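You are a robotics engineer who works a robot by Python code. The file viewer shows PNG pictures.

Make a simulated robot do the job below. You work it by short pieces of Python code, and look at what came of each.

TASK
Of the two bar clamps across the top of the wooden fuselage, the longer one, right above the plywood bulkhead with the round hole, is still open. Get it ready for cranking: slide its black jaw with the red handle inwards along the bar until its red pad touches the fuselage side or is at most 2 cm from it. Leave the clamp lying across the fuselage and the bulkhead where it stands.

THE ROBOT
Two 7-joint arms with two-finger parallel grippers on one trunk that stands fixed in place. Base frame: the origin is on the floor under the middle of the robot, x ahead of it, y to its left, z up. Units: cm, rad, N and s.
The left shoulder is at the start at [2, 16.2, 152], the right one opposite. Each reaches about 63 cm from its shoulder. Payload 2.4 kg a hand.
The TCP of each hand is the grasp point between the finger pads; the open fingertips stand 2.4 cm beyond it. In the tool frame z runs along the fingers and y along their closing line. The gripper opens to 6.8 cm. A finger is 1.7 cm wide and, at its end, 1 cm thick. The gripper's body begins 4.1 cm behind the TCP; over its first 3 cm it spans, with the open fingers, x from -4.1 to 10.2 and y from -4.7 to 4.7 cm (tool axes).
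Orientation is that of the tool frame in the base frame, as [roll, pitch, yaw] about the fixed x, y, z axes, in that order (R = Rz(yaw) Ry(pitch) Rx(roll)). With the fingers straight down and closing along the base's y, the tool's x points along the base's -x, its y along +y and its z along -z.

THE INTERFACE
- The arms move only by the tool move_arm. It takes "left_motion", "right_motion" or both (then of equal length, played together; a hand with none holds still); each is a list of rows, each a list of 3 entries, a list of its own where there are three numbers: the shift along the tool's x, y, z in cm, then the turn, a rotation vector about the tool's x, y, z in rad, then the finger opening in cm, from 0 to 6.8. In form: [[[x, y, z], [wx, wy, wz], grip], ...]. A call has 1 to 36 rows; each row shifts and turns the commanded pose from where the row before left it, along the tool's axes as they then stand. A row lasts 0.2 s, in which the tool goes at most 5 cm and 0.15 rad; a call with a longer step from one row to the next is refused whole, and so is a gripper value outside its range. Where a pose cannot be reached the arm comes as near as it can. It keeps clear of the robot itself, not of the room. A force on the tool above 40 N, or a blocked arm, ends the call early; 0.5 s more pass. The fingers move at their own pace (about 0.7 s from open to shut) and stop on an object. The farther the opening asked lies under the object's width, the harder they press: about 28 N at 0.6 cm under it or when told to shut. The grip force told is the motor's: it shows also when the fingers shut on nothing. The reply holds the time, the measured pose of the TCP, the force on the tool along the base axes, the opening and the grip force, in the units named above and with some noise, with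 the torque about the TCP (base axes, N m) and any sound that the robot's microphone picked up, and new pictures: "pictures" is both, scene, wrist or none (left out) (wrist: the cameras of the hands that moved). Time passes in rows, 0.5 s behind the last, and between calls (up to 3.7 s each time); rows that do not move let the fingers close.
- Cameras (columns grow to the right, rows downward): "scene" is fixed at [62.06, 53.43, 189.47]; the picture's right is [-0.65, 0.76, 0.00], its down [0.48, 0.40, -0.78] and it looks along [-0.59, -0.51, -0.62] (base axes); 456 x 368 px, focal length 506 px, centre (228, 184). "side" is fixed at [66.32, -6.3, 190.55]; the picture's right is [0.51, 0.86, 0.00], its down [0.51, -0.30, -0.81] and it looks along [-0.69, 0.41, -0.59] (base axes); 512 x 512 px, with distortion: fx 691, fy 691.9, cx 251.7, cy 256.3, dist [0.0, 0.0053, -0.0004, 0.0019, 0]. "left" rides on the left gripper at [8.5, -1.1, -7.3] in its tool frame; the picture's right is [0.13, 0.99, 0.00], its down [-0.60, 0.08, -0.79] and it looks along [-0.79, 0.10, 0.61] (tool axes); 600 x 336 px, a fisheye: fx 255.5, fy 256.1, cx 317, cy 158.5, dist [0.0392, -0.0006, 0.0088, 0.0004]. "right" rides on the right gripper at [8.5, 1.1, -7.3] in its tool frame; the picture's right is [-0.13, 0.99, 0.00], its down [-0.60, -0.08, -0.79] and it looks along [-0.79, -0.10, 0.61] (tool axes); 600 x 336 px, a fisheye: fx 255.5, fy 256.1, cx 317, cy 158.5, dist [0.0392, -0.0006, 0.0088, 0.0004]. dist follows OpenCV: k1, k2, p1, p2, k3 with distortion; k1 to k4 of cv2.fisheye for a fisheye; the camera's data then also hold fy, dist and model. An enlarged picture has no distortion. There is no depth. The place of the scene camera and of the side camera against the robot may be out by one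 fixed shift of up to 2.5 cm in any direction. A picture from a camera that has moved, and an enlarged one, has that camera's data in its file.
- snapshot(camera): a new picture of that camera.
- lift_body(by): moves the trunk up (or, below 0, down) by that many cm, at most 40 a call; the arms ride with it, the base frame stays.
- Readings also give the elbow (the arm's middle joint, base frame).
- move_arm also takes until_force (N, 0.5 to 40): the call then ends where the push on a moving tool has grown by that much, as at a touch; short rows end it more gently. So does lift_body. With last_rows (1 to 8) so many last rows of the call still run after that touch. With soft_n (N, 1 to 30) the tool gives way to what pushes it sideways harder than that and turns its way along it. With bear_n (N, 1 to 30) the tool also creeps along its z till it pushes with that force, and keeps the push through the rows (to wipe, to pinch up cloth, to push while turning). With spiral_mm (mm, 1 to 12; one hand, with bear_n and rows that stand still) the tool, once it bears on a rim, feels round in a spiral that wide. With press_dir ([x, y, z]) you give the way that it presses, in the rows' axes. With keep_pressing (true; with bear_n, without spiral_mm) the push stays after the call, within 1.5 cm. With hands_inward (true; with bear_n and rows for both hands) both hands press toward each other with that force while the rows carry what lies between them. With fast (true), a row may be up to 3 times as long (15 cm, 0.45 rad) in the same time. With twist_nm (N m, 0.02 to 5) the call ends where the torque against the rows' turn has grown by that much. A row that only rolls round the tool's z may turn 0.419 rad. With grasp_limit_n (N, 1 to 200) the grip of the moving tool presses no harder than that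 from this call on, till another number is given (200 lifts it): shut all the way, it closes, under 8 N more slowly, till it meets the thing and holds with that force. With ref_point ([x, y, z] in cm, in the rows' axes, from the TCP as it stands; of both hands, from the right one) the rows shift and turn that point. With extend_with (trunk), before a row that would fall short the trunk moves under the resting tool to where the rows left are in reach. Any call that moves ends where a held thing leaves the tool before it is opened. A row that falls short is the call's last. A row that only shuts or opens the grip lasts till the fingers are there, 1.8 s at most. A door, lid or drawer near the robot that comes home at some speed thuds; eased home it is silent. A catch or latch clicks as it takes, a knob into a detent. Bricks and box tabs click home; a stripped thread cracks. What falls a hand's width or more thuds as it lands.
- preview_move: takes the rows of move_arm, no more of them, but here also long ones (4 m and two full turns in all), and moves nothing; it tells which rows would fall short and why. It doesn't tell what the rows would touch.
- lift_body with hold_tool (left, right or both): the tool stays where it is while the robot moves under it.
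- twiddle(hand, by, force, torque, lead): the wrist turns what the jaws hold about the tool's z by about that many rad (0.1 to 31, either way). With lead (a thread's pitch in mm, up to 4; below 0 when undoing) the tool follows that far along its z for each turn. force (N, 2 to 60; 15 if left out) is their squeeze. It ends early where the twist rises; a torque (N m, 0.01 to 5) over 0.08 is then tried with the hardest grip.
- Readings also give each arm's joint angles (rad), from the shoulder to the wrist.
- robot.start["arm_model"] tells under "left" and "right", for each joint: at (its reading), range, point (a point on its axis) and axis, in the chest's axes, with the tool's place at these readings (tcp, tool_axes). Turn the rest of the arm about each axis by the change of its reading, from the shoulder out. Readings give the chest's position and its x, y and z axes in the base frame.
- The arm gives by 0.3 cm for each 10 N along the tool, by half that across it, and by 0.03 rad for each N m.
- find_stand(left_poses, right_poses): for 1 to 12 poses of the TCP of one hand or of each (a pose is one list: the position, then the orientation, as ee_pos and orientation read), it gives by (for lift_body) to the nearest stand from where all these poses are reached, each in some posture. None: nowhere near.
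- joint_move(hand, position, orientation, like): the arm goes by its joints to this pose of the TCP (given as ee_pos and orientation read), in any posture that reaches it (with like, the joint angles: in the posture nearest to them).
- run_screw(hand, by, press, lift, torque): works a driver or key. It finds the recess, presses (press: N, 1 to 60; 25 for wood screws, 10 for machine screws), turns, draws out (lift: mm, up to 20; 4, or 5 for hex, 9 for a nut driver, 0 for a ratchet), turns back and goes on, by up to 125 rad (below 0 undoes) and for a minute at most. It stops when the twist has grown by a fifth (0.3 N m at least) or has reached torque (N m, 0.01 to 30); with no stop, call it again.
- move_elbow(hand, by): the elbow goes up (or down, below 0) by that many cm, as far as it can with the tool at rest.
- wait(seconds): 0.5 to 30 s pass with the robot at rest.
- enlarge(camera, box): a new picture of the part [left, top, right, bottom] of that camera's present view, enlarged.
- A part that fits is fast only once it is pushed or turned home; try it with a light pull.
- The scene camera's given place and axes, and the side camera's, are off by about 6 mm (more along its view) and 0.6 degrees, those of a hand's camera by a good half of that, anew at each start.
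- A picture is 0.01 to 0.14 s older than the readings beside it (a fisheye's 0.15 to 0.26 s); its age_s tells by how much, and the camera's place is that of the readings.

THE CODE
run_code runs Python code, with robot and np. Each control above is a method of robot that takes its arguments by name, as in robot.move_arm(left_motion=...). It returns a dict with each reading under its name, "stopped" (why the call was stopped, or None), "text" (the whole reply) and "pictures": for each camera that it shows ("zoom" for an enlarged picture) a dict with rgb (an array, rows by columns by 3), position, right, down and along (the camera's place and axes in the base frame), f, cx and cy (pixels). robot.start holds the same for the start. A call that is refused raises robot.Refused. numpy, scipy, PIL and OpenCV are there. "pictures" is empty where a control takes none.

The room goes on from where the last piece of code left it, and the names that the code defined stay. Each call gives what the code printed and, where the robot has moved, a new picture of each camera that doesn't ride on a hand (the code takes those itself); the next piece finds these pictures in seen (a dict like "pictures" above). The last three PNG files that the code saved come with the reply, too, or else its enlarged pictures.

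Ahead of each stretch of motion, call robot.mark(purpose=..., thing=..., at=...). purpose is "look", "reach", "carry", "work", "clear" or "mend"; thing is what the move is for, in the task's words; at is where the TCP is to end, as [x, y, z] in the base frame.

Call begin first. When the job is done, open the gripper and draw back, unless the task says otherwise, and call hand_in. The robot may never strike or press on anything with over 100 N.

Request:
begin()

```text
The code runs in /workdir/runs/start0.
time: 0.0
left_ee_pos: [26.08, 38.48, 157.41]
left_orientation: [-3.139, -0.003, 3.14]
left_ft_force: [-0.1, 0.8, -0.1]
left_wrist_torque: [0.02, -0.01, -0.06]
left_grip_width: 6.81
left_gripper_force: 0.0
left_joint angles: [-0.021, 2.18, 0.257, 1.363, 2.149, -1.874, -0.026]
left_elbow: [4.96, 35.61, 165.94]
right_ee_pos: [27.78, 0.44, 154.54]
right_orientation: [-3.14, -0.003, 3.14]
right_ft_force: [0.3, -0.1, -0.3]
right_wrist_torque: [-0.01, -0.01, -0.03]
right_grip_width: 6.82
right_gripper_force: 0.0
right_joint angles: [1.963, 0.251, -1.234, 1.614, -1.143, 1.957, -1.627]
right_elbow: [23.43, -19.89, 161.69]
trunk travel left (down, up): [-73.3, 11.7]
chest position: [0.56, 0.36, 151.97]
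chest axes: [[1.0, -0.0002, -0.005], [0.0002, 1.0, -0.0022], [0.005, 0.0022, 1.0]]
at 0 s; pictures: scene, side
```

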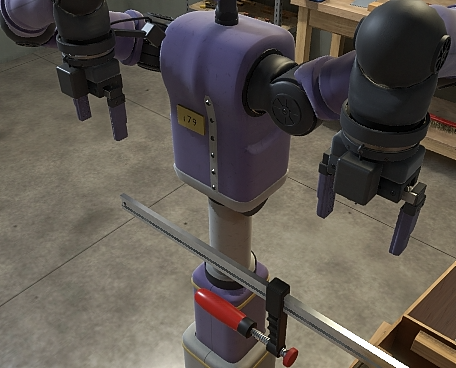

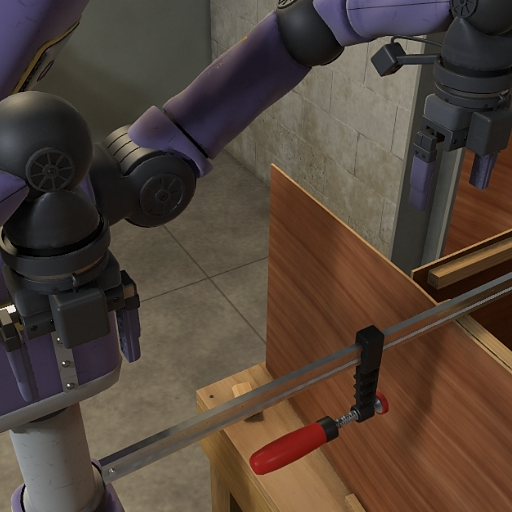

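```python
from PIL import Image
import json
print(robot.start.keys())
P={}
for c in ['scene','side','left','right']:
    r=robot.snapshot(camera=c)
    p=r['pictures'][c]; P[c]=p
    print(c,{k:v for k,v in p.items() if k!='rgb'})
    Image.fromarray(p['rgb']).resize((p['rgb'].shape[1]*2,p['rgb'].shape[0]*2),Image.LANCZOS).save(c+'.png')
print(robot.start['arm_model'])
```

```text
dict_keys(['stopped', 'text', 'time', 'left_ee_pos', 'left_orientation', 'left_ft_force', 'left_wrist_torque', 'left_grip_width', 'left_gripper_force', 'left_joint angles', 'left_elbow', 'right_ee_pos', 'right_orientation', 'right_ft_force', 'right_wrist_torque', 'right_grip_width', 'right_gripper_force', 'right_joint angles', 'right_elbow', 'trunk travel left (down, up)', 'chest position', 'chest axes', 'pictures', 'arm_model'])
scene {'position': array([ 62.06,  53.43, 189.47]), 'right': array([-0.648 ,  0.7616,  0.    ]), 'down': array([ 0.4758,  0.4048, -0.7808]), 'along': array([-0.5947, -0.506 , -0.6247]), 'f': 505.5, 'cx': 228.0, 'cy': 184.0, 'age_s': 0.034}
side {'position': array([ 66.32,  -6.3 , 190.55]), 'right': array([0.5119, 0.8591, 0.    ]), 'down': array([ 0.5068, -0.302 , -0.8074]), 'along': array([-0.6936,  0.4133, -0.59  ]), 'f': 691.0, 'cx': 251.7, 'cy': 256.3, 'fy': 691.9, 'dist': array([ 0.    ,  0.0053, -0.0004,  0.0019,  0.    ]), 'model': 'radial', 'age_s': 0.036}
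left {'position': array([ 17.49,  37.46, 164.79]), 'right': array([-0.1298,  0.9915, -0.001 ]), 'down': array([0.6054, 0.08  , 0.7919]), 'along': array([ 0.7852,  0.1022, -0.6108]), 'f': 255.5, 'cx': 317.0, 'cy': 158.5, 'fy': 256.1, 'dist': array([ 0.0392, -0.0006,  0.0088,  0.0004]), 'model': 'fisheye', 'age_s': 0.201}
right {'position': array([ 19.3 ,   1.39, 161.77]), 'right': array([0.1303, 0.9915, 0.0022]), 'down': array([ 0.6049, -0.0813,  0.7922]), 'along': array([ 0.7856, -0.1019, -0.6102]), 'f': 255.5, 'cx': 317.0, 'cy': 158.5, 'fy': 256.1, 'dist': array([ 0.0392, -0.0006,  0.0088,  0.0004]), 'model': 'fisheye', 'age_s': 0.242}
{'left': {'at': [-0.02025, 2.18044, 0.25709, 1.36363, 2.1492, -1.87448, -0.0267], 'range': [[-1.15192, 2.96706], [-0.40143, 2.56563], [-2.56563, 2.56563], [0.03491, 2.51327], [-2.86234, 2.86234], [-2.00713, 2.00713], [-3.00197, 3.00197]], 'point': [[1.47, 9.78, 0.05], [1.47, 15.89, 0.07], [1.54, 21.77, 4.19], [4.25, 35.09, 14.31], [10.47, 37.45, 17.84], [24.76, 37.84, 22.43], [24.8, 37.85, 16.93]], 'axis': [[0.0, -1.0, -0.0022], [0.9999, 0.0, -0.0168], [-0.0096, -0.8186, -0.5742], [0.2409, 0.5554, -0.7959], [-0.9517, -0.0255, -0.3059], [0.0276, -0.9996, -0.0024], [-0.0071, -0.0026, 1.0]], 'slides': [False, False, False, False, False, False, False], 'tcp': [24.88, 37.88, 5.83], 'tool_axes': [[-1.0, -0.0009, -0.0071], [-0.001, 1.0, 0.0026], [0.0071, 0.0026, -1.0]]}, 'right': {'at': [1.96297, 0.2515, -1.23447, 1.61478, -1.14337, 1.95721, -1.62717], 'range': [[-1.15192, 2.96706], [-0.40143, 2.56563], [-2.56563, 2.56563], [0.03491, 2.51327], [-2.86234, 2.86234], [-2.00713, 2.00713], [-3.00197, 3.00197]], 'point': [[1.47, -10.44, 0.01], [1.47, -16.55, 0.0], [7.89, -18.34, 2.67], [23.09, -20.13, 9.95], [25.79, -14.16, 13.66], [26.55, -0.29, 19.37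], [26.59, -0.27, 13.87]], 'axis': [[0.0, -1.0, -0.0022], [0.3853, 0.002, -0.9228], [0.8937, -0.2497, 0.3727], [-0.4395, -0.3214, 0.8388], [0.0503, 0.9235, 0.3803], [-0.9983, 0.0572, -0.0069], [0.0071, 0.0032, -1.0]], 'slides': [False, False, False, False, False, False, False], 'tcp': [26.67, -0.24, 2.77], 'tool_axes': [[-1.0, 0.0009, -0.0071], [0.0008, 1.0, 0.0032], [0.0071, 0.0032, -1.0]]}}
at 0 s; pictures: side.png, left.png, right.png
```

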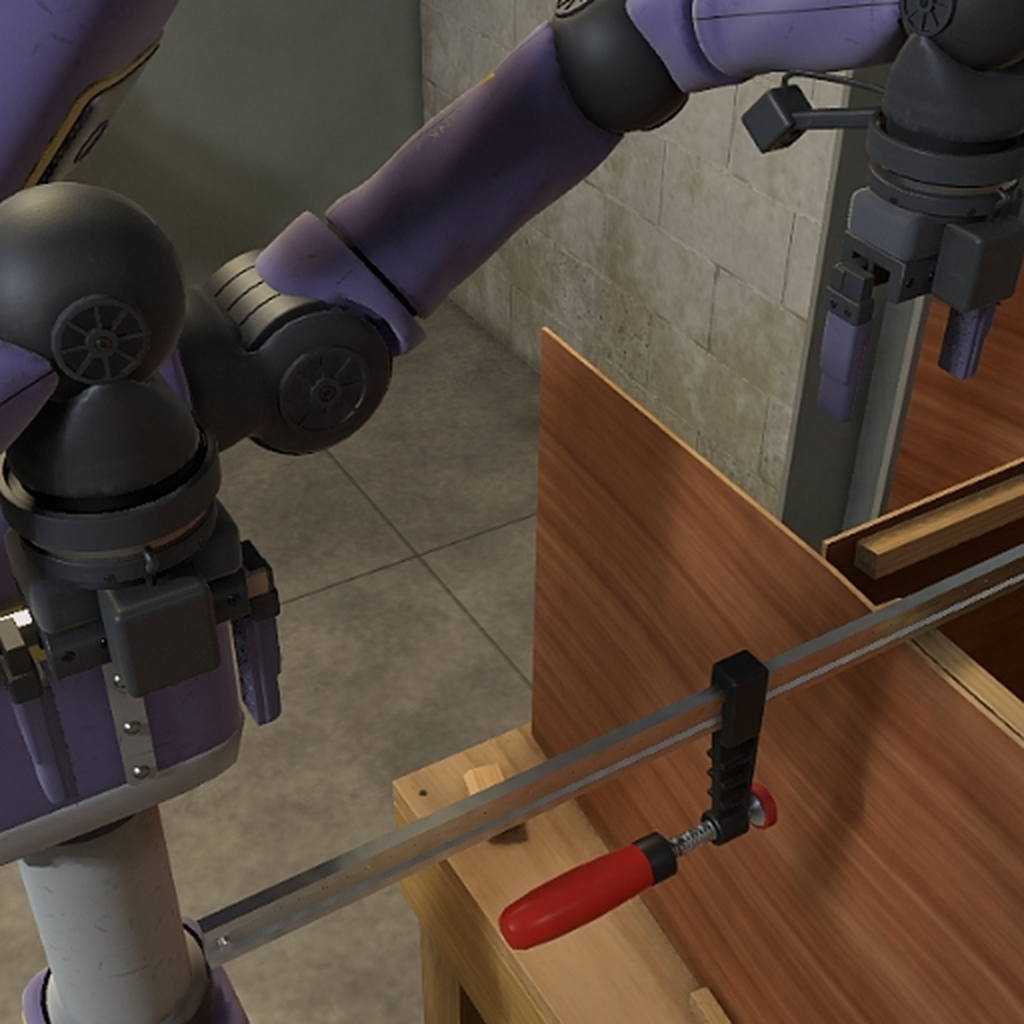

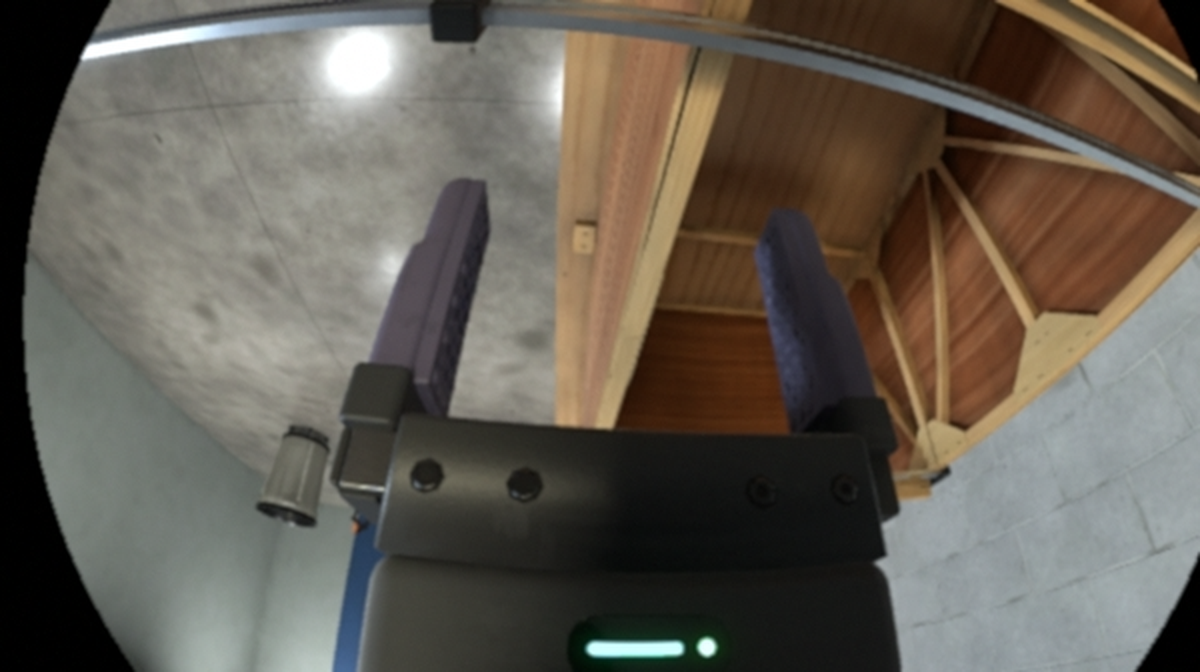

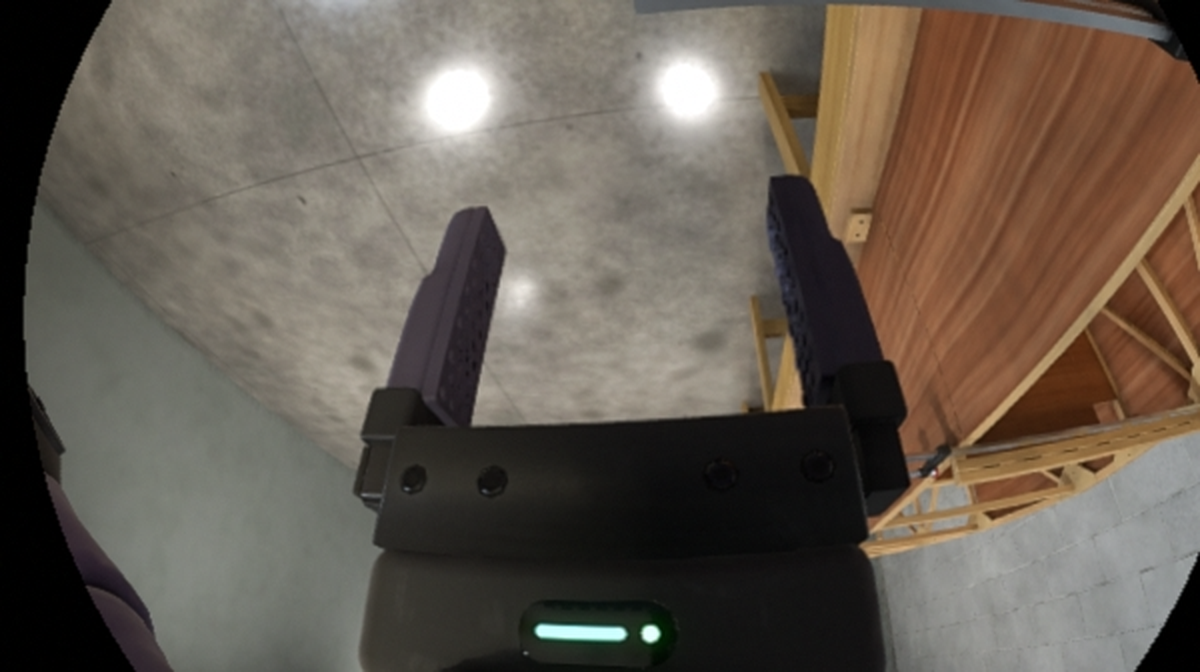

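```python
Z={}
def zoom(c,box,name):
    r=robot.enlarge(camera=c,box=box); p=r['pictures']['zoom']; Z[name]=p
    print(name,p['rgb'].shape,{k:v for k,v in p.items() if k!='rgb'})
    Image.fromarray(p['rgb']).save(name+'.png'); return p
zoom('scene',[180,248,320,368],'z1')
zoom('side',[240,310,420,490],'z2')
zoom('side',[340,220,512,392],'z3')
```

```text
z1 (368, 456, 3) {'position': array([ 62.06,  53.43, 189.47]), 'right': array([-0.648 ,  0.7616,  0.    ]), 'down': array([ 0.4758,  0.4048, -0.7808]), 'along': array([-0.5947, -0.506 , -0.6247]), 'f': 1550.3, 'cx': 160.5, 'cy': -196.3, 'age_s': 0.034}
z2 (512, 512, 3) {'position': array([ 66.32,  -6.3 , 190.55]), 'right': array([0.5119, 0.8591, 0.    ]), 'down': array([ 0.5068, -0.302 , -0.8074]), 'along': array([-0.6936,  0.4133, -0.59  ]), 'f': 1966.6, 'cx': 33.7, 'cy': -152.7, 'age_s': 0.036}
z3 (512, 512, 3) {'position': array([ 66.32,  -6.3 , 190.55]), 'right': array([0.5119, 0.8591, 0.    ]), 'down': array([ 0.5068, -0.302 , -0.8074]), 'along': array([-0.6936,  0.4133, -0.59  ]), 'f': 2060.2, 'cx': -262.8, 'cy': 107.8, 'age_s': 0.036}
at 0 s; pictures: z1.png, z2.png, z3.png
```

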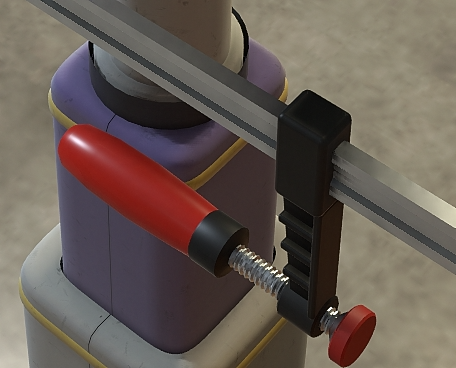

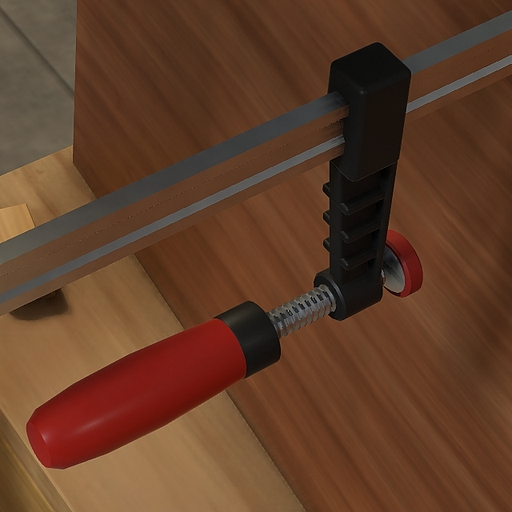

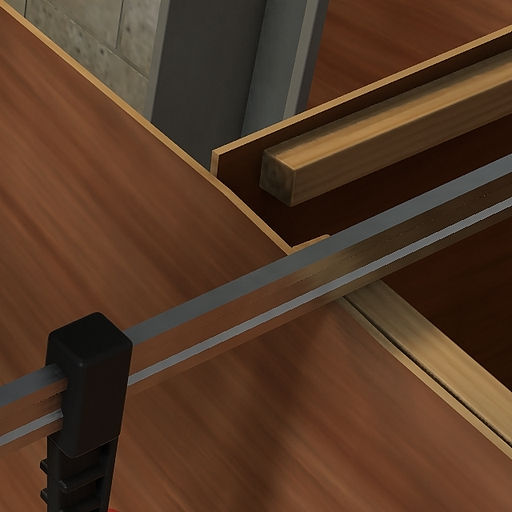

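```python
import cv2
def ray(p,uv):
    u,v=uv
    K=np.array([[p['f'],0,p['cx']],[0,p.get('fy',p['f']),p['cy']],[0,0,1.]])
    pt=np.array([[[u,v]]],float)
    if p.get('model')=='fisheye': x,y=cv2.fisheye.undistortPoints(pt,K,np.array(p['dist'],float))[0,0]
    elif p.get('model')=='radial': x,y=cv2.undistortPoints(pt,K,np.array(p['dist'],float))[0,0]
    else: x,y=(u-p['cx'])/p['f'],(v-p['cy'])/p['f']
    d=x*np.array(p['right'])+y*np.array(p['down'])+np.array(p['along'])
    return np.array(p['position'],float),d/np.linalg.norm(d)
def tri(*obs):
    A=np.zeros((3,3));b=np.zeros(3);rs=[ray(p,uv) for p,uv in obs]
    for o,d in rs:
        M=np.eye(3)-np.outer(d,d);A+=M;b+=M@o
    X=np.linalg.solve(A,b)
    return X.round(2),[round(float(np.linalg.norm(np.cross(X-o,d))),2) for o,d in rs]
def onplane(p,uv,ax,val):
    o,d=ray(p,uv);return (o+d*(val-o[ax])/d[ax]).round(2)
def proj(p,X):
    v=np.array(X,float)-p['position'];c=np.array([v@p['right'],v@p['down'],v@p['along']])
    K=np.array([[p['f'],0,p['cx']],[0,p.get('fy',p['f']),p['cy']],[0,0,1.]])
    if p.get('model')=='fisheye': return cv2.fisheye.projectPoints(c.reshape(1,1,3),np.zeros(3),np.zeros(3),K,np.array(p['dist'],float))[0].ravel().round(1)
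    if p.get('model')=='radial': return cv2.projectPoints(c.reshape(1,1,3),np.zeros(3),np.zeros(3),K,np.array(p['dist'],float))[0].ravel().round(1)
    return (K@c/c[2])[:2].round(1)
z1,z2,z3=Z['z1'],Z['z2'],Z['z3']
for n,a,b in [('top --',(308,89),(330,62)),('top +-',(277,118),(362,93)),('top ++',(320,146),(410,69)),('top -+',(351,114),(379,41)),('top c',(314,116),(370,66)),('handle end',(68,143),(42,440)),('pad',(356,339),(408,262))]:
    print(n,tri((z1,a),(z2,b)))
print('bar end',tri((P['scene'],(123,194)),(P['side'],(100,462))))
zoom('scene',[340,275,456,368],'z4')
zoom('left',[180,0,400,124],'z5')
zoom('scene',[100,170,200,250],'z6')
```

```text
top -- (array([ 25.85,  30.72, 141.12]), [0.34, 0.34])
top +- (array([ 27.84,  30.67, 141.14]), [0.38, 0.38])
top ++ (array([ 27.91,  32.85, 141.29]), [0.43, 0.43])
top -+ (array([ 25.96,  32.89, 141.29]), [0.3, 0.3])
top c (array([ 26.88,  31.78, 141.21]), [0.35, 0.35])
handle end (array([ 26.91,  17.84, 128.63]), [0.52, 0.52])
pad (array([ 27.11,  35.11, 129.06]), [0.31, 0.31])
bar end (array([ 26.45,   1.95, 139.48]), [0.34, 0.34])
z4 (368, 456, 3) {'position': array([ 62.06,  53.43, 189.47]), 'right': array([-0.648 ,  0.7616,  0.    ]), 'down': array([ 0.4758,  0.4048, -0.7808]), 'along': array([-0.5947, -0.506 , -0.6247]), 'f': 1987.3, 'cx': -440.3, 'cy': -355.3, 'age_s': 0.034}
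z5 (600, 600, 3) {'position': array([ 17.49,  37.46, 164.79]), 'right': array([-0.1298,  0.9915, -0.001 ]), 'down': array([0.6054, 0.08  , 0.7919]), 'along': array([ 0.7852,  0.1022, -0.6108]), 'f': 571.1, 'cx': 382.8, 'cy': 559.7, 'age_s': 0.201}
z6 (368, 456, 3) {'position': array([ 62.06,  53.43, 189.47]), 'right': array([-0.648 ,  0.7616,  0.    ]), 'down': array([ 0.4758,  0.4048, -0.7808]), 'along': array([-0.5947, -0.506 , -0.6247]), 'f': 2305.2, 'cx': 583.7, 'cy': 65.4, 'age_s': 0.034}
at 0 s; pictures: z4.png, z5.png, z6.png
```

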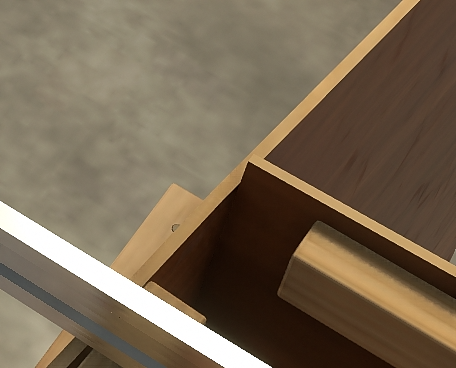

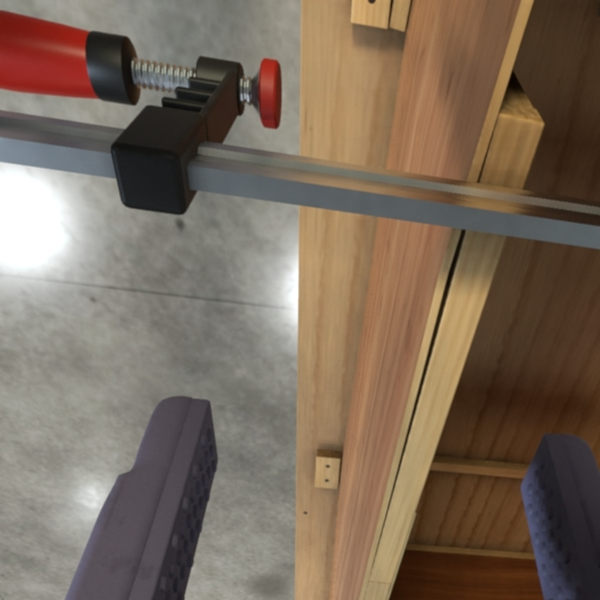

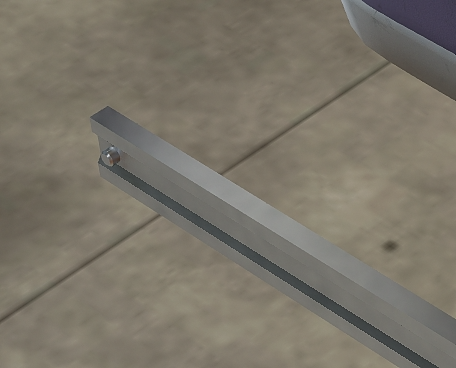

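```python
z4,z5,z6=Z['z4'],Z['z5'],Z['z6']
for n,a,b,c in [('top --',(308,89),(330,62),(111,144)),('top +-',(277,118),(362,93),(122,207)),('top ++',(320,146),(410,69),(186,214)),('top -+',(351,114),(379,41),(180,151)),('top c',(314,116),(370,66),(150,179)),('pad',(356,339),(408,262),(277,94))]:
    print(n,tri((z1,a),(z5,c)),tri((z2,b),(z5,c)),tri((z1,a),(z2,b),(z5,c)))
print('bulkhead corner',tri((z4,(251,158)),(z3,(215,151))))
print('longeron end',tri((z4,(205,319)),(z3,(328,235))), tri((z4,(205,319)),(z5,(543,122))),tri((z3,(328,235)),(z5,(543,122))))
print('longeron end2',tri((z4,(151,282)),(z3,(291,248))), tri((z4,(151,282)),(z5,(501,113))),tri((z3,(291,248)),(z5,(501,113))))
zoom('left',[380,0,600,124],'z7')
zoom('right',[400,0,600,112],'z8')
zoom('right',[420,190,560,290],'z9')
```

```text
top -- (array([ 25.63,  29.59, 140.47]), [0.85, 0.85]) (array([ 25.72,  29.72, 142.03]), [0.64, 0.64]) (array([ 25.77,  30.1 , 141.35]), [0.84, 0.47, 1.09])
top +- (array([ 27.69,  29.53, 140.48]), [0.87, 0.87]) (array([ 27.66,  29.65, 142.05]), [0.64, 0.64]) (array([ 27.76,  30.03, 141.36]), [0.88, 0.49, 1.09])
top ++ (array([ 27.7 ,  31.77, 140.32]), [0.75, 0.75]) (array([ 27.59,  31.91, 142.05]), [0.63, 0.63]) (array([ 27.75,  32.26, 141.34]), [0.82, 0.57, 1.03])
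top -+ (array([ 25.58,  31.82, 140.35]), [0.72, 0.72]) (array([ 25.68,  31.99, 141.94]), [0.67, 0.67]) (array([ 25.75,  32.32, 141.31]), [0.71, 0.55, 1.03])
top c (array([ 26.62,  30.66, 140.38]), [0.79, 0.79]) (array([ 26.64,  30.82, 142.  ]), [0.65, 0.65]) (array([ 26.73,  31.17, 141.33]), [0.8, 0.53, 1.06])
pad (array([ 26.66,  33.89, 127.48]), [0.8, 0.8]) (array([ 26.8 ,  33.98, 129.91]), [0.81, 0.81]) (array([ 26.87,  34.45, 129.  ]), [0.79, 0.66, 1.23])
bulkhead corner (array([ 18.89,  45.01, 138.93]), [0.41, 0.41])
longeron end (array([ 24.28,  46.34, 137.83]), [0.34, 0.34]) (array([ 23.92,  45.57, 136.3 ]), [0.68, 0.68]) (array([ 24.13,  45.02, 138.46]), [0.78, 0.78])
longeron end2 (array([ 24.12,  44.54, 137.79]), [0.36, 0.36]) (array([ 23.84,  43.75, 136.39]), [0.67, 0.67]) (array([ 24.02,  43.27, 138.53]), [0.7, 0.7])
z7 (600, 600, 3) {'position': array([ 17.49,  37.46, 164.79]), 'right': array([-0.1298,  0.9915, -0.001 ]), 'down': array([0.6054, 0.08  , 0.7919]), 'along': array([ 0.7852,  0.1022, -0.6108]), 'f': 299.0, 'cx': -41.4, 'cy': 641.1, 'age_s': 0.201}
z8 (600, 600, 3) {'position': array([ 19.3 ,   1.39, 161.77]), 'right': array([0.1303, 0.9915, 0.0022]), 'down': array([ 0.6049, -0.0813,  0.7922]), 'along': array([ 0.7856, -0.1019, -0.6102]), 'f': 306.8, 'cx': -58.2, 'cy': 657.8, 'age_s': 0.242}
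z9 (600, 600, 3) {'position': array([ 19.3 ,   1.39, 161.77]), 'right': array([0.1303, 0.9915, 0.0022]), 'down': array([ 0.6049, -0.0813,  0.7922]), 'along': array([ 0.7856, -0.1019, -0.6102]), 'f': 581.1, 'cx': -247.5, 'cy': 33.5, 'age_s': 0.242}
at 0 s; pictures: z7.png, z8.png, z9.png
```

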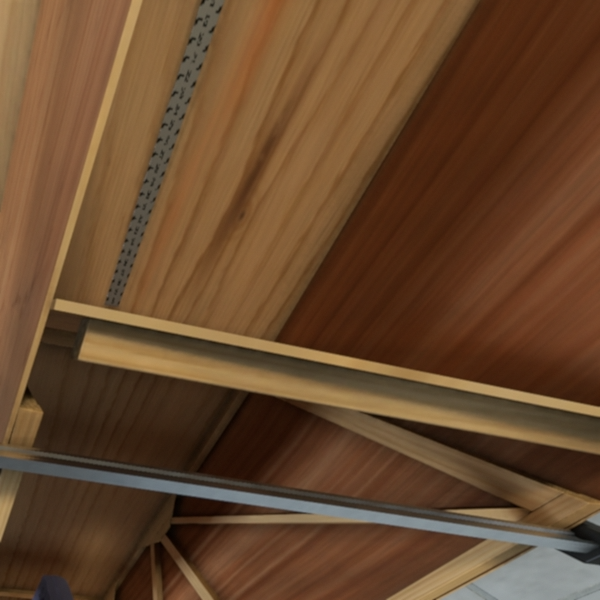

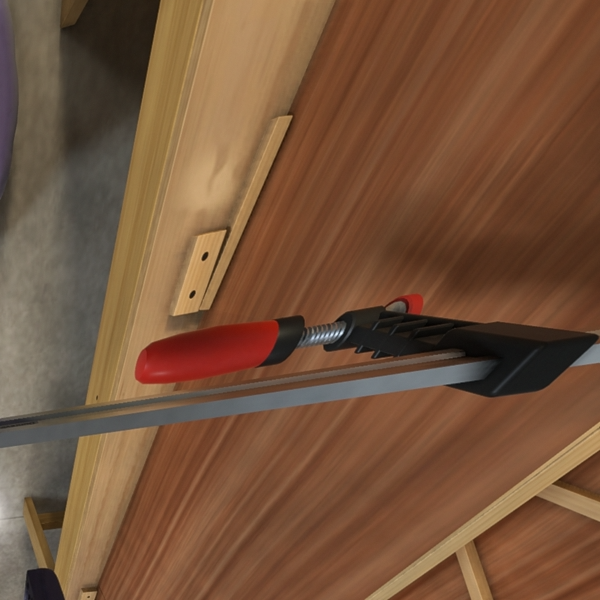

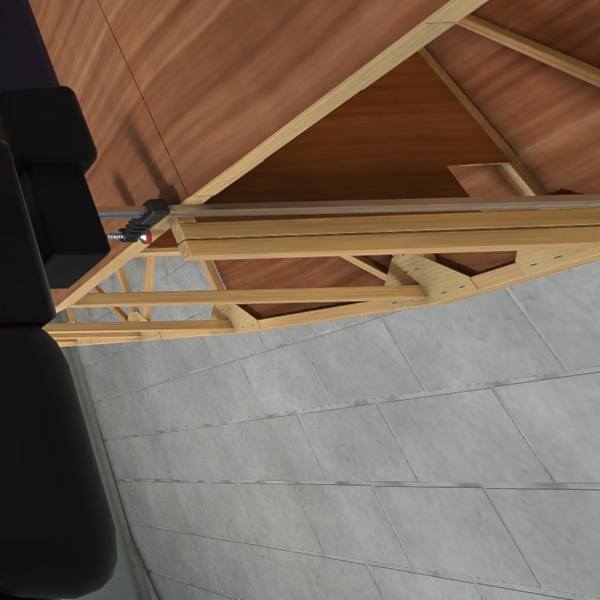

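```python
z7,z8=Z['z7'],Z['z8']
for n,c,d in [('top --',(111,144),(546,342)),('top +-',(122,207),(492,396)),('top ++',(186,214),(545,388)),('top -+',(180,151),(599,337)),('top c',(150,179),(545,366)),('collar/screw',(134,71),(301,338))]:
    print(n,tri((z5,c),(z8,d)))
print('collar/screw fixed',tri((z1,(236,256)),(z2,(272,326))))
zoom('left',[200,0,290,40],'z10')
zoom('left',[520,40,600,120],'z11')
zoom('right',[290,0,370,45],'z12')
```

```text
top -- (array([ 25.38,  29.06, 141.47]), [0.09, 0.09])
top +- (array([ 27.35,  29.01, 141.52]), [0.1, 0.1])
top ++ (array([ 27.32,  31.31, 141.49]), [0.07, 0.07])
top -+ (array([ 25.43,  31.35, 141.38]), [0.02, 0.02])
top c (array([ 26.33,  30.18, 141.46]), [0.06, 0.06])
collar/screw (array([ 26.17,  26.72, 130.04]), [0.06, 0.06])
collar/screw fixed (array([ 26.97,  28.4 , 128.91]), [0.4, 0.4])
z10 (600, 600, 3) {'position': array([ 17.49,  37.46, 164.79]), 'right': array([-0.1298,  0.9915, -0.001 ]), 'down': array([0.6054, 0.08  , 0.7919]), 'along': array([ 0.7852,  0.1022, -0.6108]), 'f': 1355.1, 'cx': 753.6, 'cy': 1145.3, 'age_s': 0.201}
z11 (600, 600, 3) {'position': array([ 17.49,  37.46, 164.79]), 'right': array([-0.1298,  0.9915, -0.001 ]), 'down': array([0.6054, 0.08  , 0.7919]), 'along': array([ 0.7852,  0.1022, -0.6108]), 'f': 306.5, 'cx': -57.4, 'cy': 657.0, 'age_s': 0.201}
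z12 (600, 600, 3) {'position': array([ 19.3 ,   1.39, 161.77]), 'right': array([0.1303, 0.9915, 0.0022]), 'down': array([ 0.6049, -0.0813,  0.7922]), 'along': array([ 0.7856, -0.1019, -0.6102]), 'f': 1680.2, 'cx': 200.9, 'cy': 1291.1, 'age_s': 0.242}
at 0 s; pictures: z10.png, z11.png, z12.png
```

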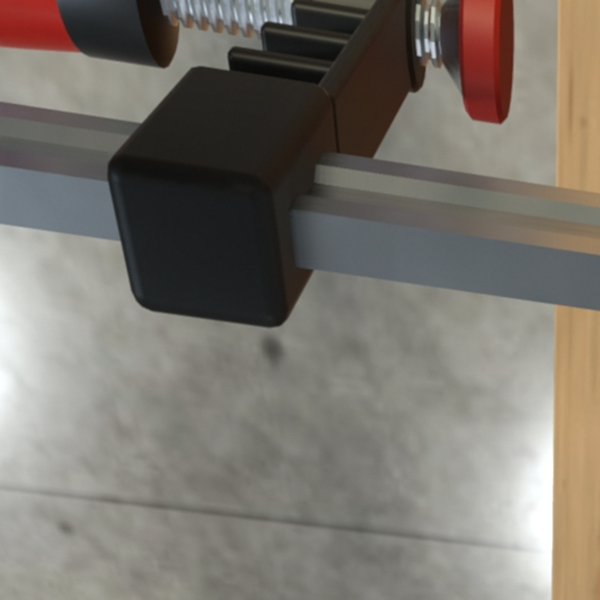

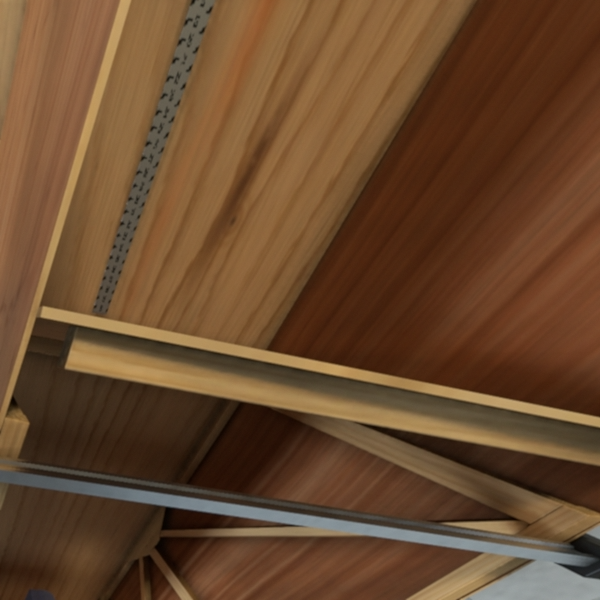

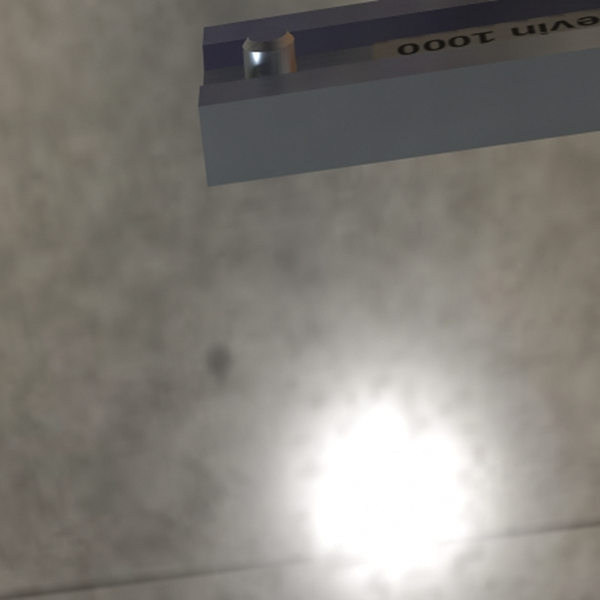

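```python
zoom('side',[70,420,160,510],'z13')
zoom('right',[540,0,600,110],'z14')
zoom('left',[290,0,400,60],'z15')
```

```text
z13 (512, 512, 3) {'position': array([ 66.32,  -6.3 , 190.55]), 'right': array([0.5119, 0.8591, 0.    ]), 'down': array([ 0.5068, -0.302 , -0.8074]), 'along': array([-0.6936,  0.4133, -0.59  ]), 'f': 3917.0, 'cx': 1032.7, 'cy': -927.1, 'age_s': 0.036}
z14 (600, 600, 3) {'position': array([ 19.3 ,   1.39, 161.77]), 'right': array([0.1303, 0.9915, 0.0022]), 'down': array([ 0.6049, -0.0813,  0.7922]), 'along': array([ 0.7856, -0.1019, -0.6102]), 'f': 316.5, 'cx': -79.0, 'cy': 678.7, 'age_s': 0.242}
z15 (600, 600, 3) {'position': array([ 17.49,  37.46, 164.79]), 'right': array([-0.1298,  0.9915, -0.001 ]), 'down': array([0.6054, 0.08  , 0.7919]), 'along': array([ 0.7852,  0.1022, -0.6108]), 'f': 1200.6, 'cx': 143.5, 'cy': 977.1, 'age_s': 0.201}
at 0 s; pictures: z13.png, z14.png, z15.png
```

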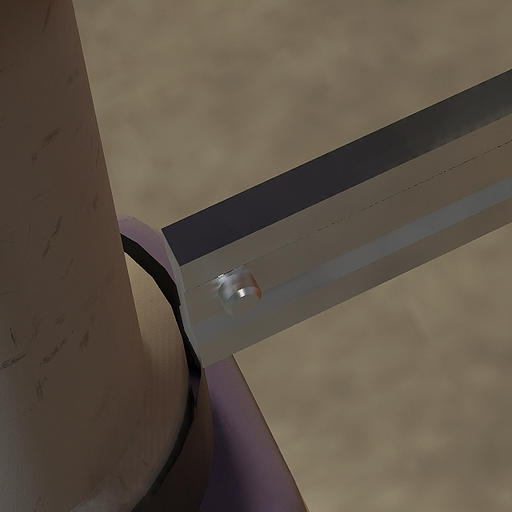

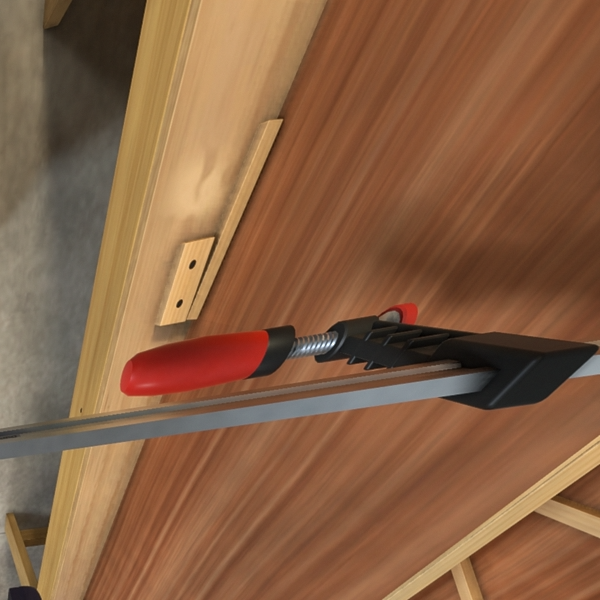

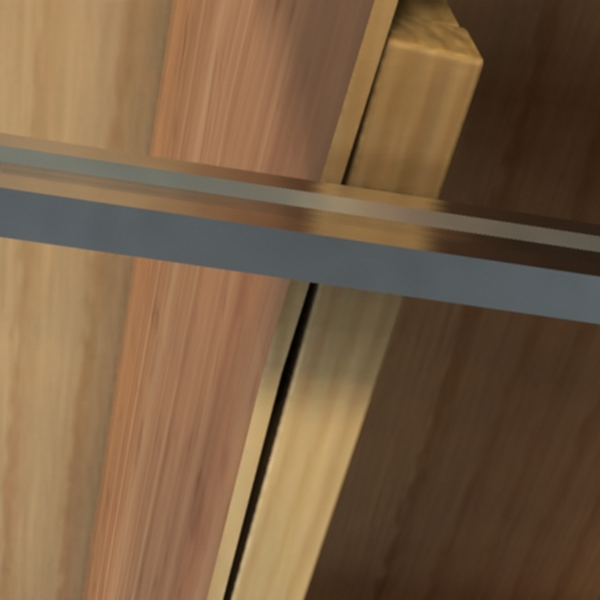

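```python
from scipy.optimize import least_squares
from scipy.spatial.transform import Rotation as Rot
camof={'z1':0,'z4':0,'z6':0,'z2':1,'z3':1,'z13':1,'z5':2,'z7':2,'z10':2,'z11':2,'z15':2,'z8':3,'z12':3,'z14':3}
pts={'t--':[('z1',(308,89)),('z2',(330,62)),('z5',(111,144)),('z8',(546,342))],
't+-':[('z1',(277,118)),('z2',(362,93)),('z5',(122,207)),('z8',(492,396))],
't++':[('z1',(320,146)),('z2',(410,69)),('z5',(186,214)),('z8',(545,388))],
't-+':[('z1',(351,114)),('z2',(379,41)),('z5',(180,151)),('z8',(599,337))],
'end-':[('z6',(108,106)),('z13',(163,229)),('z12',(199,106))],
'end+':[('z6',(91,119)),('z13',(180,265)),('z12',(208,186))],
'endlow+':[('z6',(100,175)),('z13',(203,369))],
'pad':[('z1',(358,340)),('z5',(277,94))],
'lon':[('z4',(205,319)),('z3',(328,235)),('z15',(482,59))],
'bulk':[('z4',(251,157)),('z3',(215,151)),('z7',(57,304))],
'barjaw-':[('z1',(346,142)),('z10',(291,210))],
'barjaw+':[('z1',(334,152)),('z10',(298,267))]}
# top edges of the bar (minus x, plus x)
lines={'-':[('z15',(0,188)),('z15',(600,277)),('z10',(0,166)),('z12',(600,48)),('z13',(512,68)),('z6',(456,315)),('z4',(0,201)),('z4',(272,368)),('z3',(512,153))],
'+':[('z15',(0,237)),('z15',(600,325)),('z10',(0,224)),('z12',(600,131)),('z13',(512,112)),('z4',(0,230)),('z4',(227,368)),('z3',(512,169)),('z7',(575,551))]}
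names=list(pts)
X0=np.array([tri(*[(Z[z],uv) for z,uv in pts[n]])[0] for n in names])
def cam(z,x):
    i=camof[z];p=dict(Z[z]);R=Rot.from_rotvec(x[i*6:i*6+3]).as_matrix()
    p['position']=np.array(p['position'])+x[i*6+3:i*6+6]+(x[24:27] if i<2 else 0)
    for k in('right','down','along'):p[k]=R@np.array(p[k])
    return p
def res(x):
    X=x[29:].reshape(-1,3);r=[]
    for i in range(4):
        s=1 if i<2 else .55
        r+=list(x[i*6:i*6+3]/(0.007*s))+list(x[i*6+3:i*6+6]/(0.4*s))
    r+=list(x[24:27]/1.3)
    for n,Xi in zip(names,X):
        for z,uv in pts[n]:
            o,d=ray(cam(z,x),uv);r+=list(np.cross(Xi-o,d)/(0.1 if n[0]=='t' else 0.05))
    D=np.array([x[27],1,x[28]])
    for k in lines:
        A=X[names.index('end'+k)]
        for z,uv in lines[k]+pts['barjaw'+k]:
            o,d=ray(cam(z,x),uv);n=np.cross(D,d);r.append((A-o)@n/np.linalg.norm(n)/(0.15 if z=='z7' else 0.05))
    return np.array(r)
sol=least_squares(res,np.r_[np.zeros(29),X0.ravel()]);xs=sol.x
print(sol.cost,xs[:24].reshape(4,6).round(3),xs[24:29].round(4))
sd=np.sqrt(np.diag(np.linalg.inv(sol.jac.T@sol.jac)));print('sd',sd[27:32].round(3))
XS=dict(zip(names,xs[29:].reshape(-1,3)))
for n in names:print(n,XS[n].round(2))
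print('top c',np.mean([XS[n] for n in names[:4]],0).round(2))
zt=XS['lon'][2]
print('skin outer top edge',[onplane(cam('z15',xs),uv,2,zt) for uv in [(375,0),(321,180),(290,282),(208,598)]])
print('cleat',tri((cam('z5',xs),(405,31)),(cam('z8',xs),(209,310))),tri((cam('z5',xs),(352,22)),(cam('z8',xs),(174,315))))
for zz in (85,90,95): print('skin bottom',zz,onplane(cam('z15',xs),(151,150),2,zz),onplane(cam('z8',xs),(160,428),2,zz))
```

```text
12.01547357668518 [[-0.007  0.002  0.003 -0.039 -0.129  0.221]
 [-0.003 -0.002 -0.    -0.024  0.024 -0.226]
 [ 0.002  0.001 -0.002 -0.06   0.05   0.021]
 [-0.001 -0.     0.     0.079 -0.019 -0.019]] [-6.6740e-01 -1.1088e+00 -5.3500e-02  3.0000e-04  1.2600e-02]
sd [0.003 0.005 0.187 0.193 0.253]
t-- [ 25.41  29.1  141.36]
t+- [ 27.39  29.04 141.39]
t++ [ 27.37  31.28 141.41]
t-+ [ 25.43  31.32 141.37]
end- [ 26.02   0.51 140.17]
end+ [ 26.81   0.52 140.16]
endlow+ [ 26.85   0.52 137.62]
pad [ 26.4   33.38 128.96]
lon [ 23.75  44.66 137.91]
bulk [ 18.44  43.33 139.09]
barjaw- [ 26.04  31.46 140.51]
barjaw+ [ 26.81  31.45 140.58]
top c [ 26.4   30.18 141.38]
skin outer top edge [array([ 23.16,  42.44, 137.91]), array([ 26.04,  42.18, 137.91]), array([ 27.96,  41.99, 137.91]), array([ 35.77,  41.6 , 137.91])]
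cleat (array([29.4 , 41.28, 91.26]), [0.02, 0.02]) (array([29.32, 36.18, 91.35]), [0.1, 0.1])
skin bottom 85 [42.74 41.3  85.  ] [46.55 43.74 85.  ]
skin bottom 90 [41.16 41.06 90.  ] [44.78 40.98 90.  ]
skin bottom 95 [39.57 40.82 95.  ] [43.01 38.22 95.  ]
at 0 s; pictures: none, as the robot has not moved
```

```python
def Rof(o):return Rot.from_euler('xyz',o)
def rows_from(p0,R0,poses):
    rows=[];p=np.array(p0,float);R=R0
    for q,Rq,g in poses:
        rows.append([R.inv().apply(np.array(q)-p).tolist(),(R.inv()*Rq).as_rotvec().tolist(),float(g)]);p=np.array(q,float);R=Rq
    return rows
def ease(t):return t*t*(3-2*t)
def line(p0,R0,g0,p1,R1,g1,n):
    w=(R0.inv()*R1).as_rotvec();p0=np.array(p0,float);p1=np.array(p1,float)
    return [(p0+(p1-p0)*ease(i/n),R0*Rot.from_rotvec(w*ease(i/n)),g0+(g1-g0)*ease(i/n)) for i in range(1,n+1)]
s=robot.start
p0=np.array(s['left_ee_pos']);R0=Rof(s['left_orientation'])
RG=Rot.from_matrix(np.array([[0,-1,0],[-1,0,0],[0,0,-1.]]).T)
print(RG.as_euler('xyz'))
pre=np.array([26.4,30.18,146.5]);gr=np.array([26.4,30.18,139.3]);end=gr+[0,8.6,0.1]
way=[(q,R,5.0) for q,R,g in line(p0,R0,6.8,pre,RG,5.0,17)]
rowsA=rows_from(p0,R0,way)
print(max(np.linalg.norm(r[1]) for r in rowsA))
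print(robot.preview_move(left_motion=rows_from(p0,R0,way+[(gr,RG,5),(end,RG,5),(end+[0,0,12],RG,5)]))['text'])
```

```text
[ 3.14159265  0.         -1.57079633]
0.138580183952829
every row is in reach
at 0 s; pictures: scene, side
```

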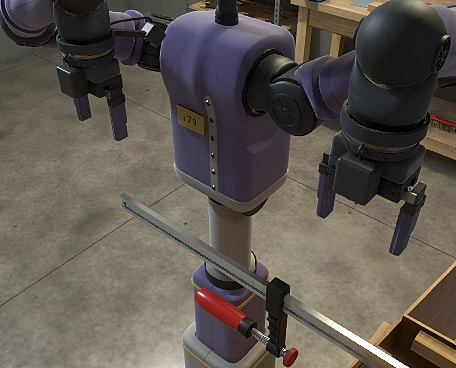

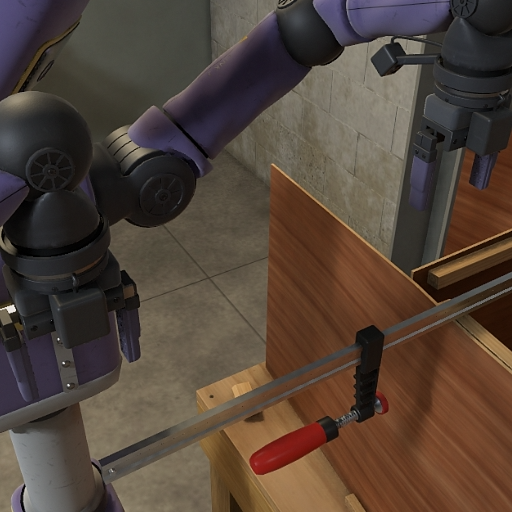

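```python
robot.mark(purpose='reach',thing='black jaw with the red handle of the longer bar clamp',at=gr.tolist())
rowsA=rows_from(p0,R0,line(p0,R0,6.8,pre,RG,5.0,17))
r=robot.move_arm(left_motion=rowsA,pictures='wrist');print(r['text'])
L1=r['pictures']['left'];Image.fromarray(L1['rgb']).resize((1200,672),Image.LANCZOS).save('L1.png')
u,v=proj(L1,[26.4,30.18,141.38]);print(u,v)
zoom('left',[int(u-55),max(0,int(v-55)),int(u+55),int(v+55)],'z16')
for n in names[:4]:print(n,proj(Z['z16'],XS[n]))
```

```text
time: 4.5
left_ee_pos: [26.05, 30.29, 146.69]
left_orientation: [3.137, 0.001, -1.572]
left_ft_force: [-0.3, 0.0, -0.4]
left_wrist_torque: [-0.02, 0.01, 0.0]
left_grip_width: 5.09
left_gripper_force: 0.1
left_joint angles: [0.03, 2.279, -0.03, 1.988, 2.232, -1.309, 1.876]
left_elbow: [4.02, 34.4, 167.52]
right_ee_pos: [27.76, 0.47, 154.56]
right_orientation: [-3.14, -0.003, 3.14]
right_ft_force: [0.4, -0.6, -0.7]
right_wrist_torque: [0.0, 0.01, 0.01]
right_grip_width: 6.82
right_gripper_force: 0.0
right_joint angles: [1.963, 0.248, -1.236, 1.609, -1.143, 1.958, -1.627]
right_elbow: [23.64, -19.65, 161.67]
left joints allow a turn about the tool's z of: [5.061, -1.222]
trunk travel left (down, up): [-73.3, 11.7]
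chest position: [0.55, 0.31, 151.95]
chest axes: [[1.0, 0.0, -0.0049], [0.0, 1.0, -0.0019], [0.0049, 0.0019, 1.0]]
309.6 75.6
z16 (600, 600, 3) {'position': array([ 27.08,  21.65, 153.98]), 'right': array([-0.9919, -0.1269,  0.0018]), 'down': array([-0.0756,  0.6023,  0.7946]), 'along': array([-0.102 ,  0.7881, -0.6071]), 'f': 1218.1, 'cx': 343.6, 'cy': 735.7, 'age_s': 0.189}
t-- [404.4 253.9]
t+- [228.3 230.3]
t++ [220.8 398.1]
t-+ [373.8 414.4]
at 4 s; pictures: scene, side, L1.png, z16.png
```

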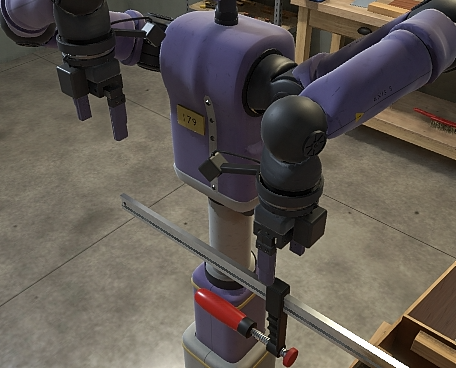

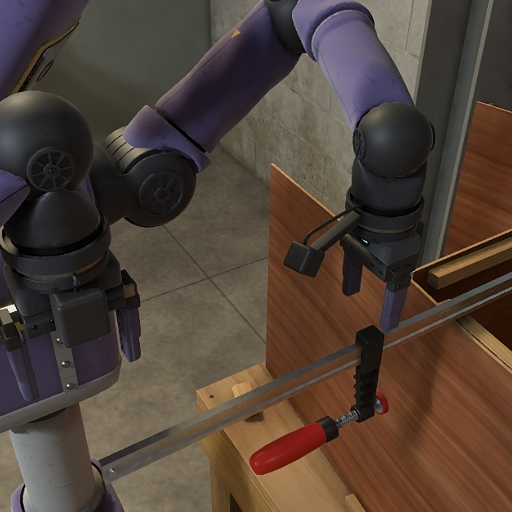

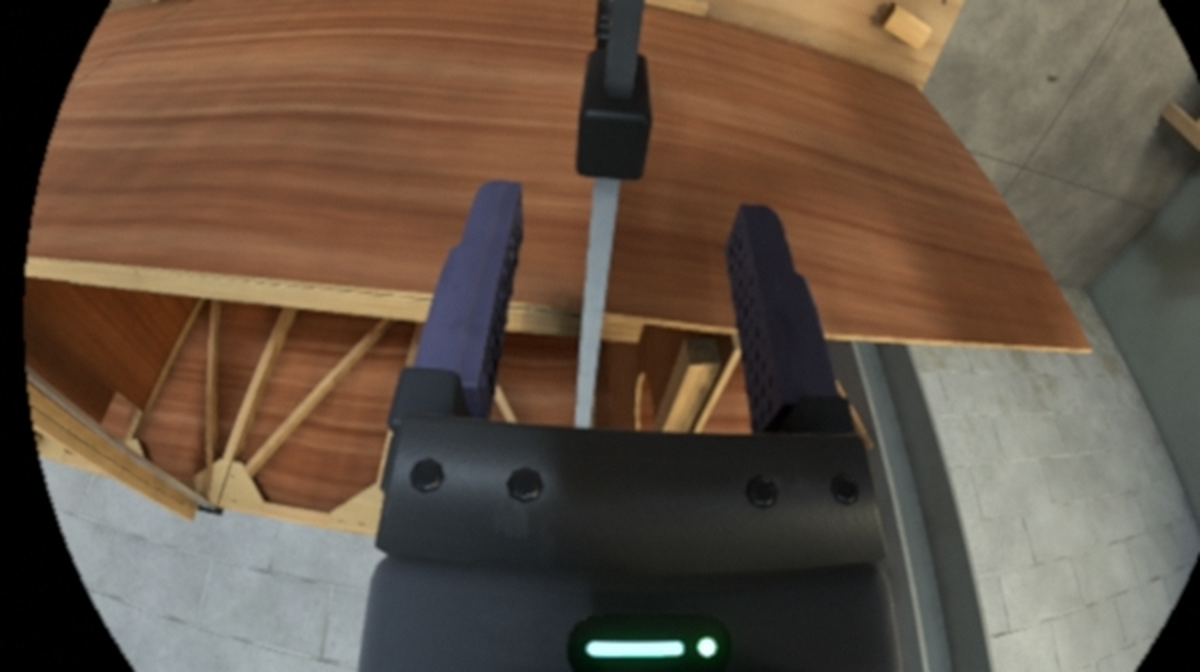

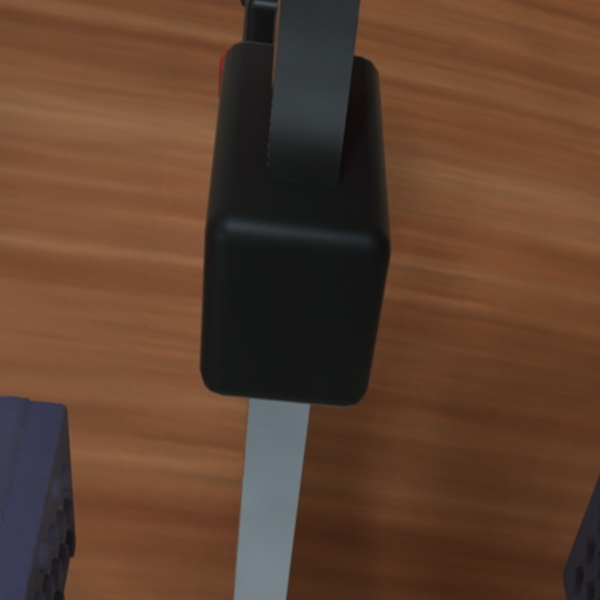

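```python
z16=Z['z16']
print([onplane(z16,uv,2,141.3) for uv in [(391,242),(207,219),(200,389),(367,404)]])
print('bar',[onplane(z16,uv,2,140.55) for uv in [(280,0),(360,0),(248,400),(309,405),(234,599),(287,599)]])
print('bar far',[onplane(L1,(u/2,v/2),2,140.7) for u,v in [(575,425),(592,425)]])
p=zoom('left',[230,70,400,170],'z17')
for sx in(1,-1):
    print(proj(p,np.array(r['left_ee_pos'])+[sx*2.545,-0.85,-2.4]))
zoom('side',[320,240,440,380],'z18')
rr=[robot.snapshot(camera='left') for _ in range(3)]
print(rr[0].keys());print([x['pictures']['left']['position'] for x in rr])
```

```text
[array([ 25.58,  29.01, 141.3 ]), array([ 27.63,  28.99, 141.3 ]), array([ 27.63,  31.26, 141.3 ]), array([ 25.53,  31.22, 141.3 ])]
bar [array([ 27.02,  26.97, 140.55]), array([ 26.22,  26.87, 140.55]), array([ 27.03,  31.92, 140.55]), array([ 26.21,  31.9 , 140.55]), array([ 27.  ,  35.76, 140.55]), array([ 26.17,  35.66, 140.55])]
bar far [array([ 27.03,  49.99, 140.7 ]), array([ 26.  ,  49.83, 140.7 ])]
z17 (600, 600, 3) {'position': array([ 27.08,  21.65, 153.98]), 'right': array([-0.9919, -0.1269,  0.0018]), 'down': array([-0.0756,  0.6023,  0.7946]), 'along': array([-0.102 ,  0.7881, -0.6071]), 'f': 840.1, 'cx': 307.5, 'cy': 436.4, 'age_s': 0.189}
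[129.9 215.4]
[479.8 250.7]
z18 (512, 512, 3) {'position': array([ 66.32,  -6.3 , 190.55]), 'right': array([0.5119, 0.8591, 0.    ]), 'down': array([ 0.5068, -0.302 , -0.8074]), 'along': array([-0.6936,  0.4133, -0.59  ]), 'f': 2531.2, 'cx': -213.5, 'cy': 59.5, 'age_s': 0.024}
dict_keys(['stopped', 'text', 'taken', 'pictures'])
[array([ 27.08,  21.65, 153.98]), array([ 27.08,  21.65, 153.98]), array([ 27.08,  21.65, 153.98])]
at 4 s; pictures: z17.png, z18.png
```

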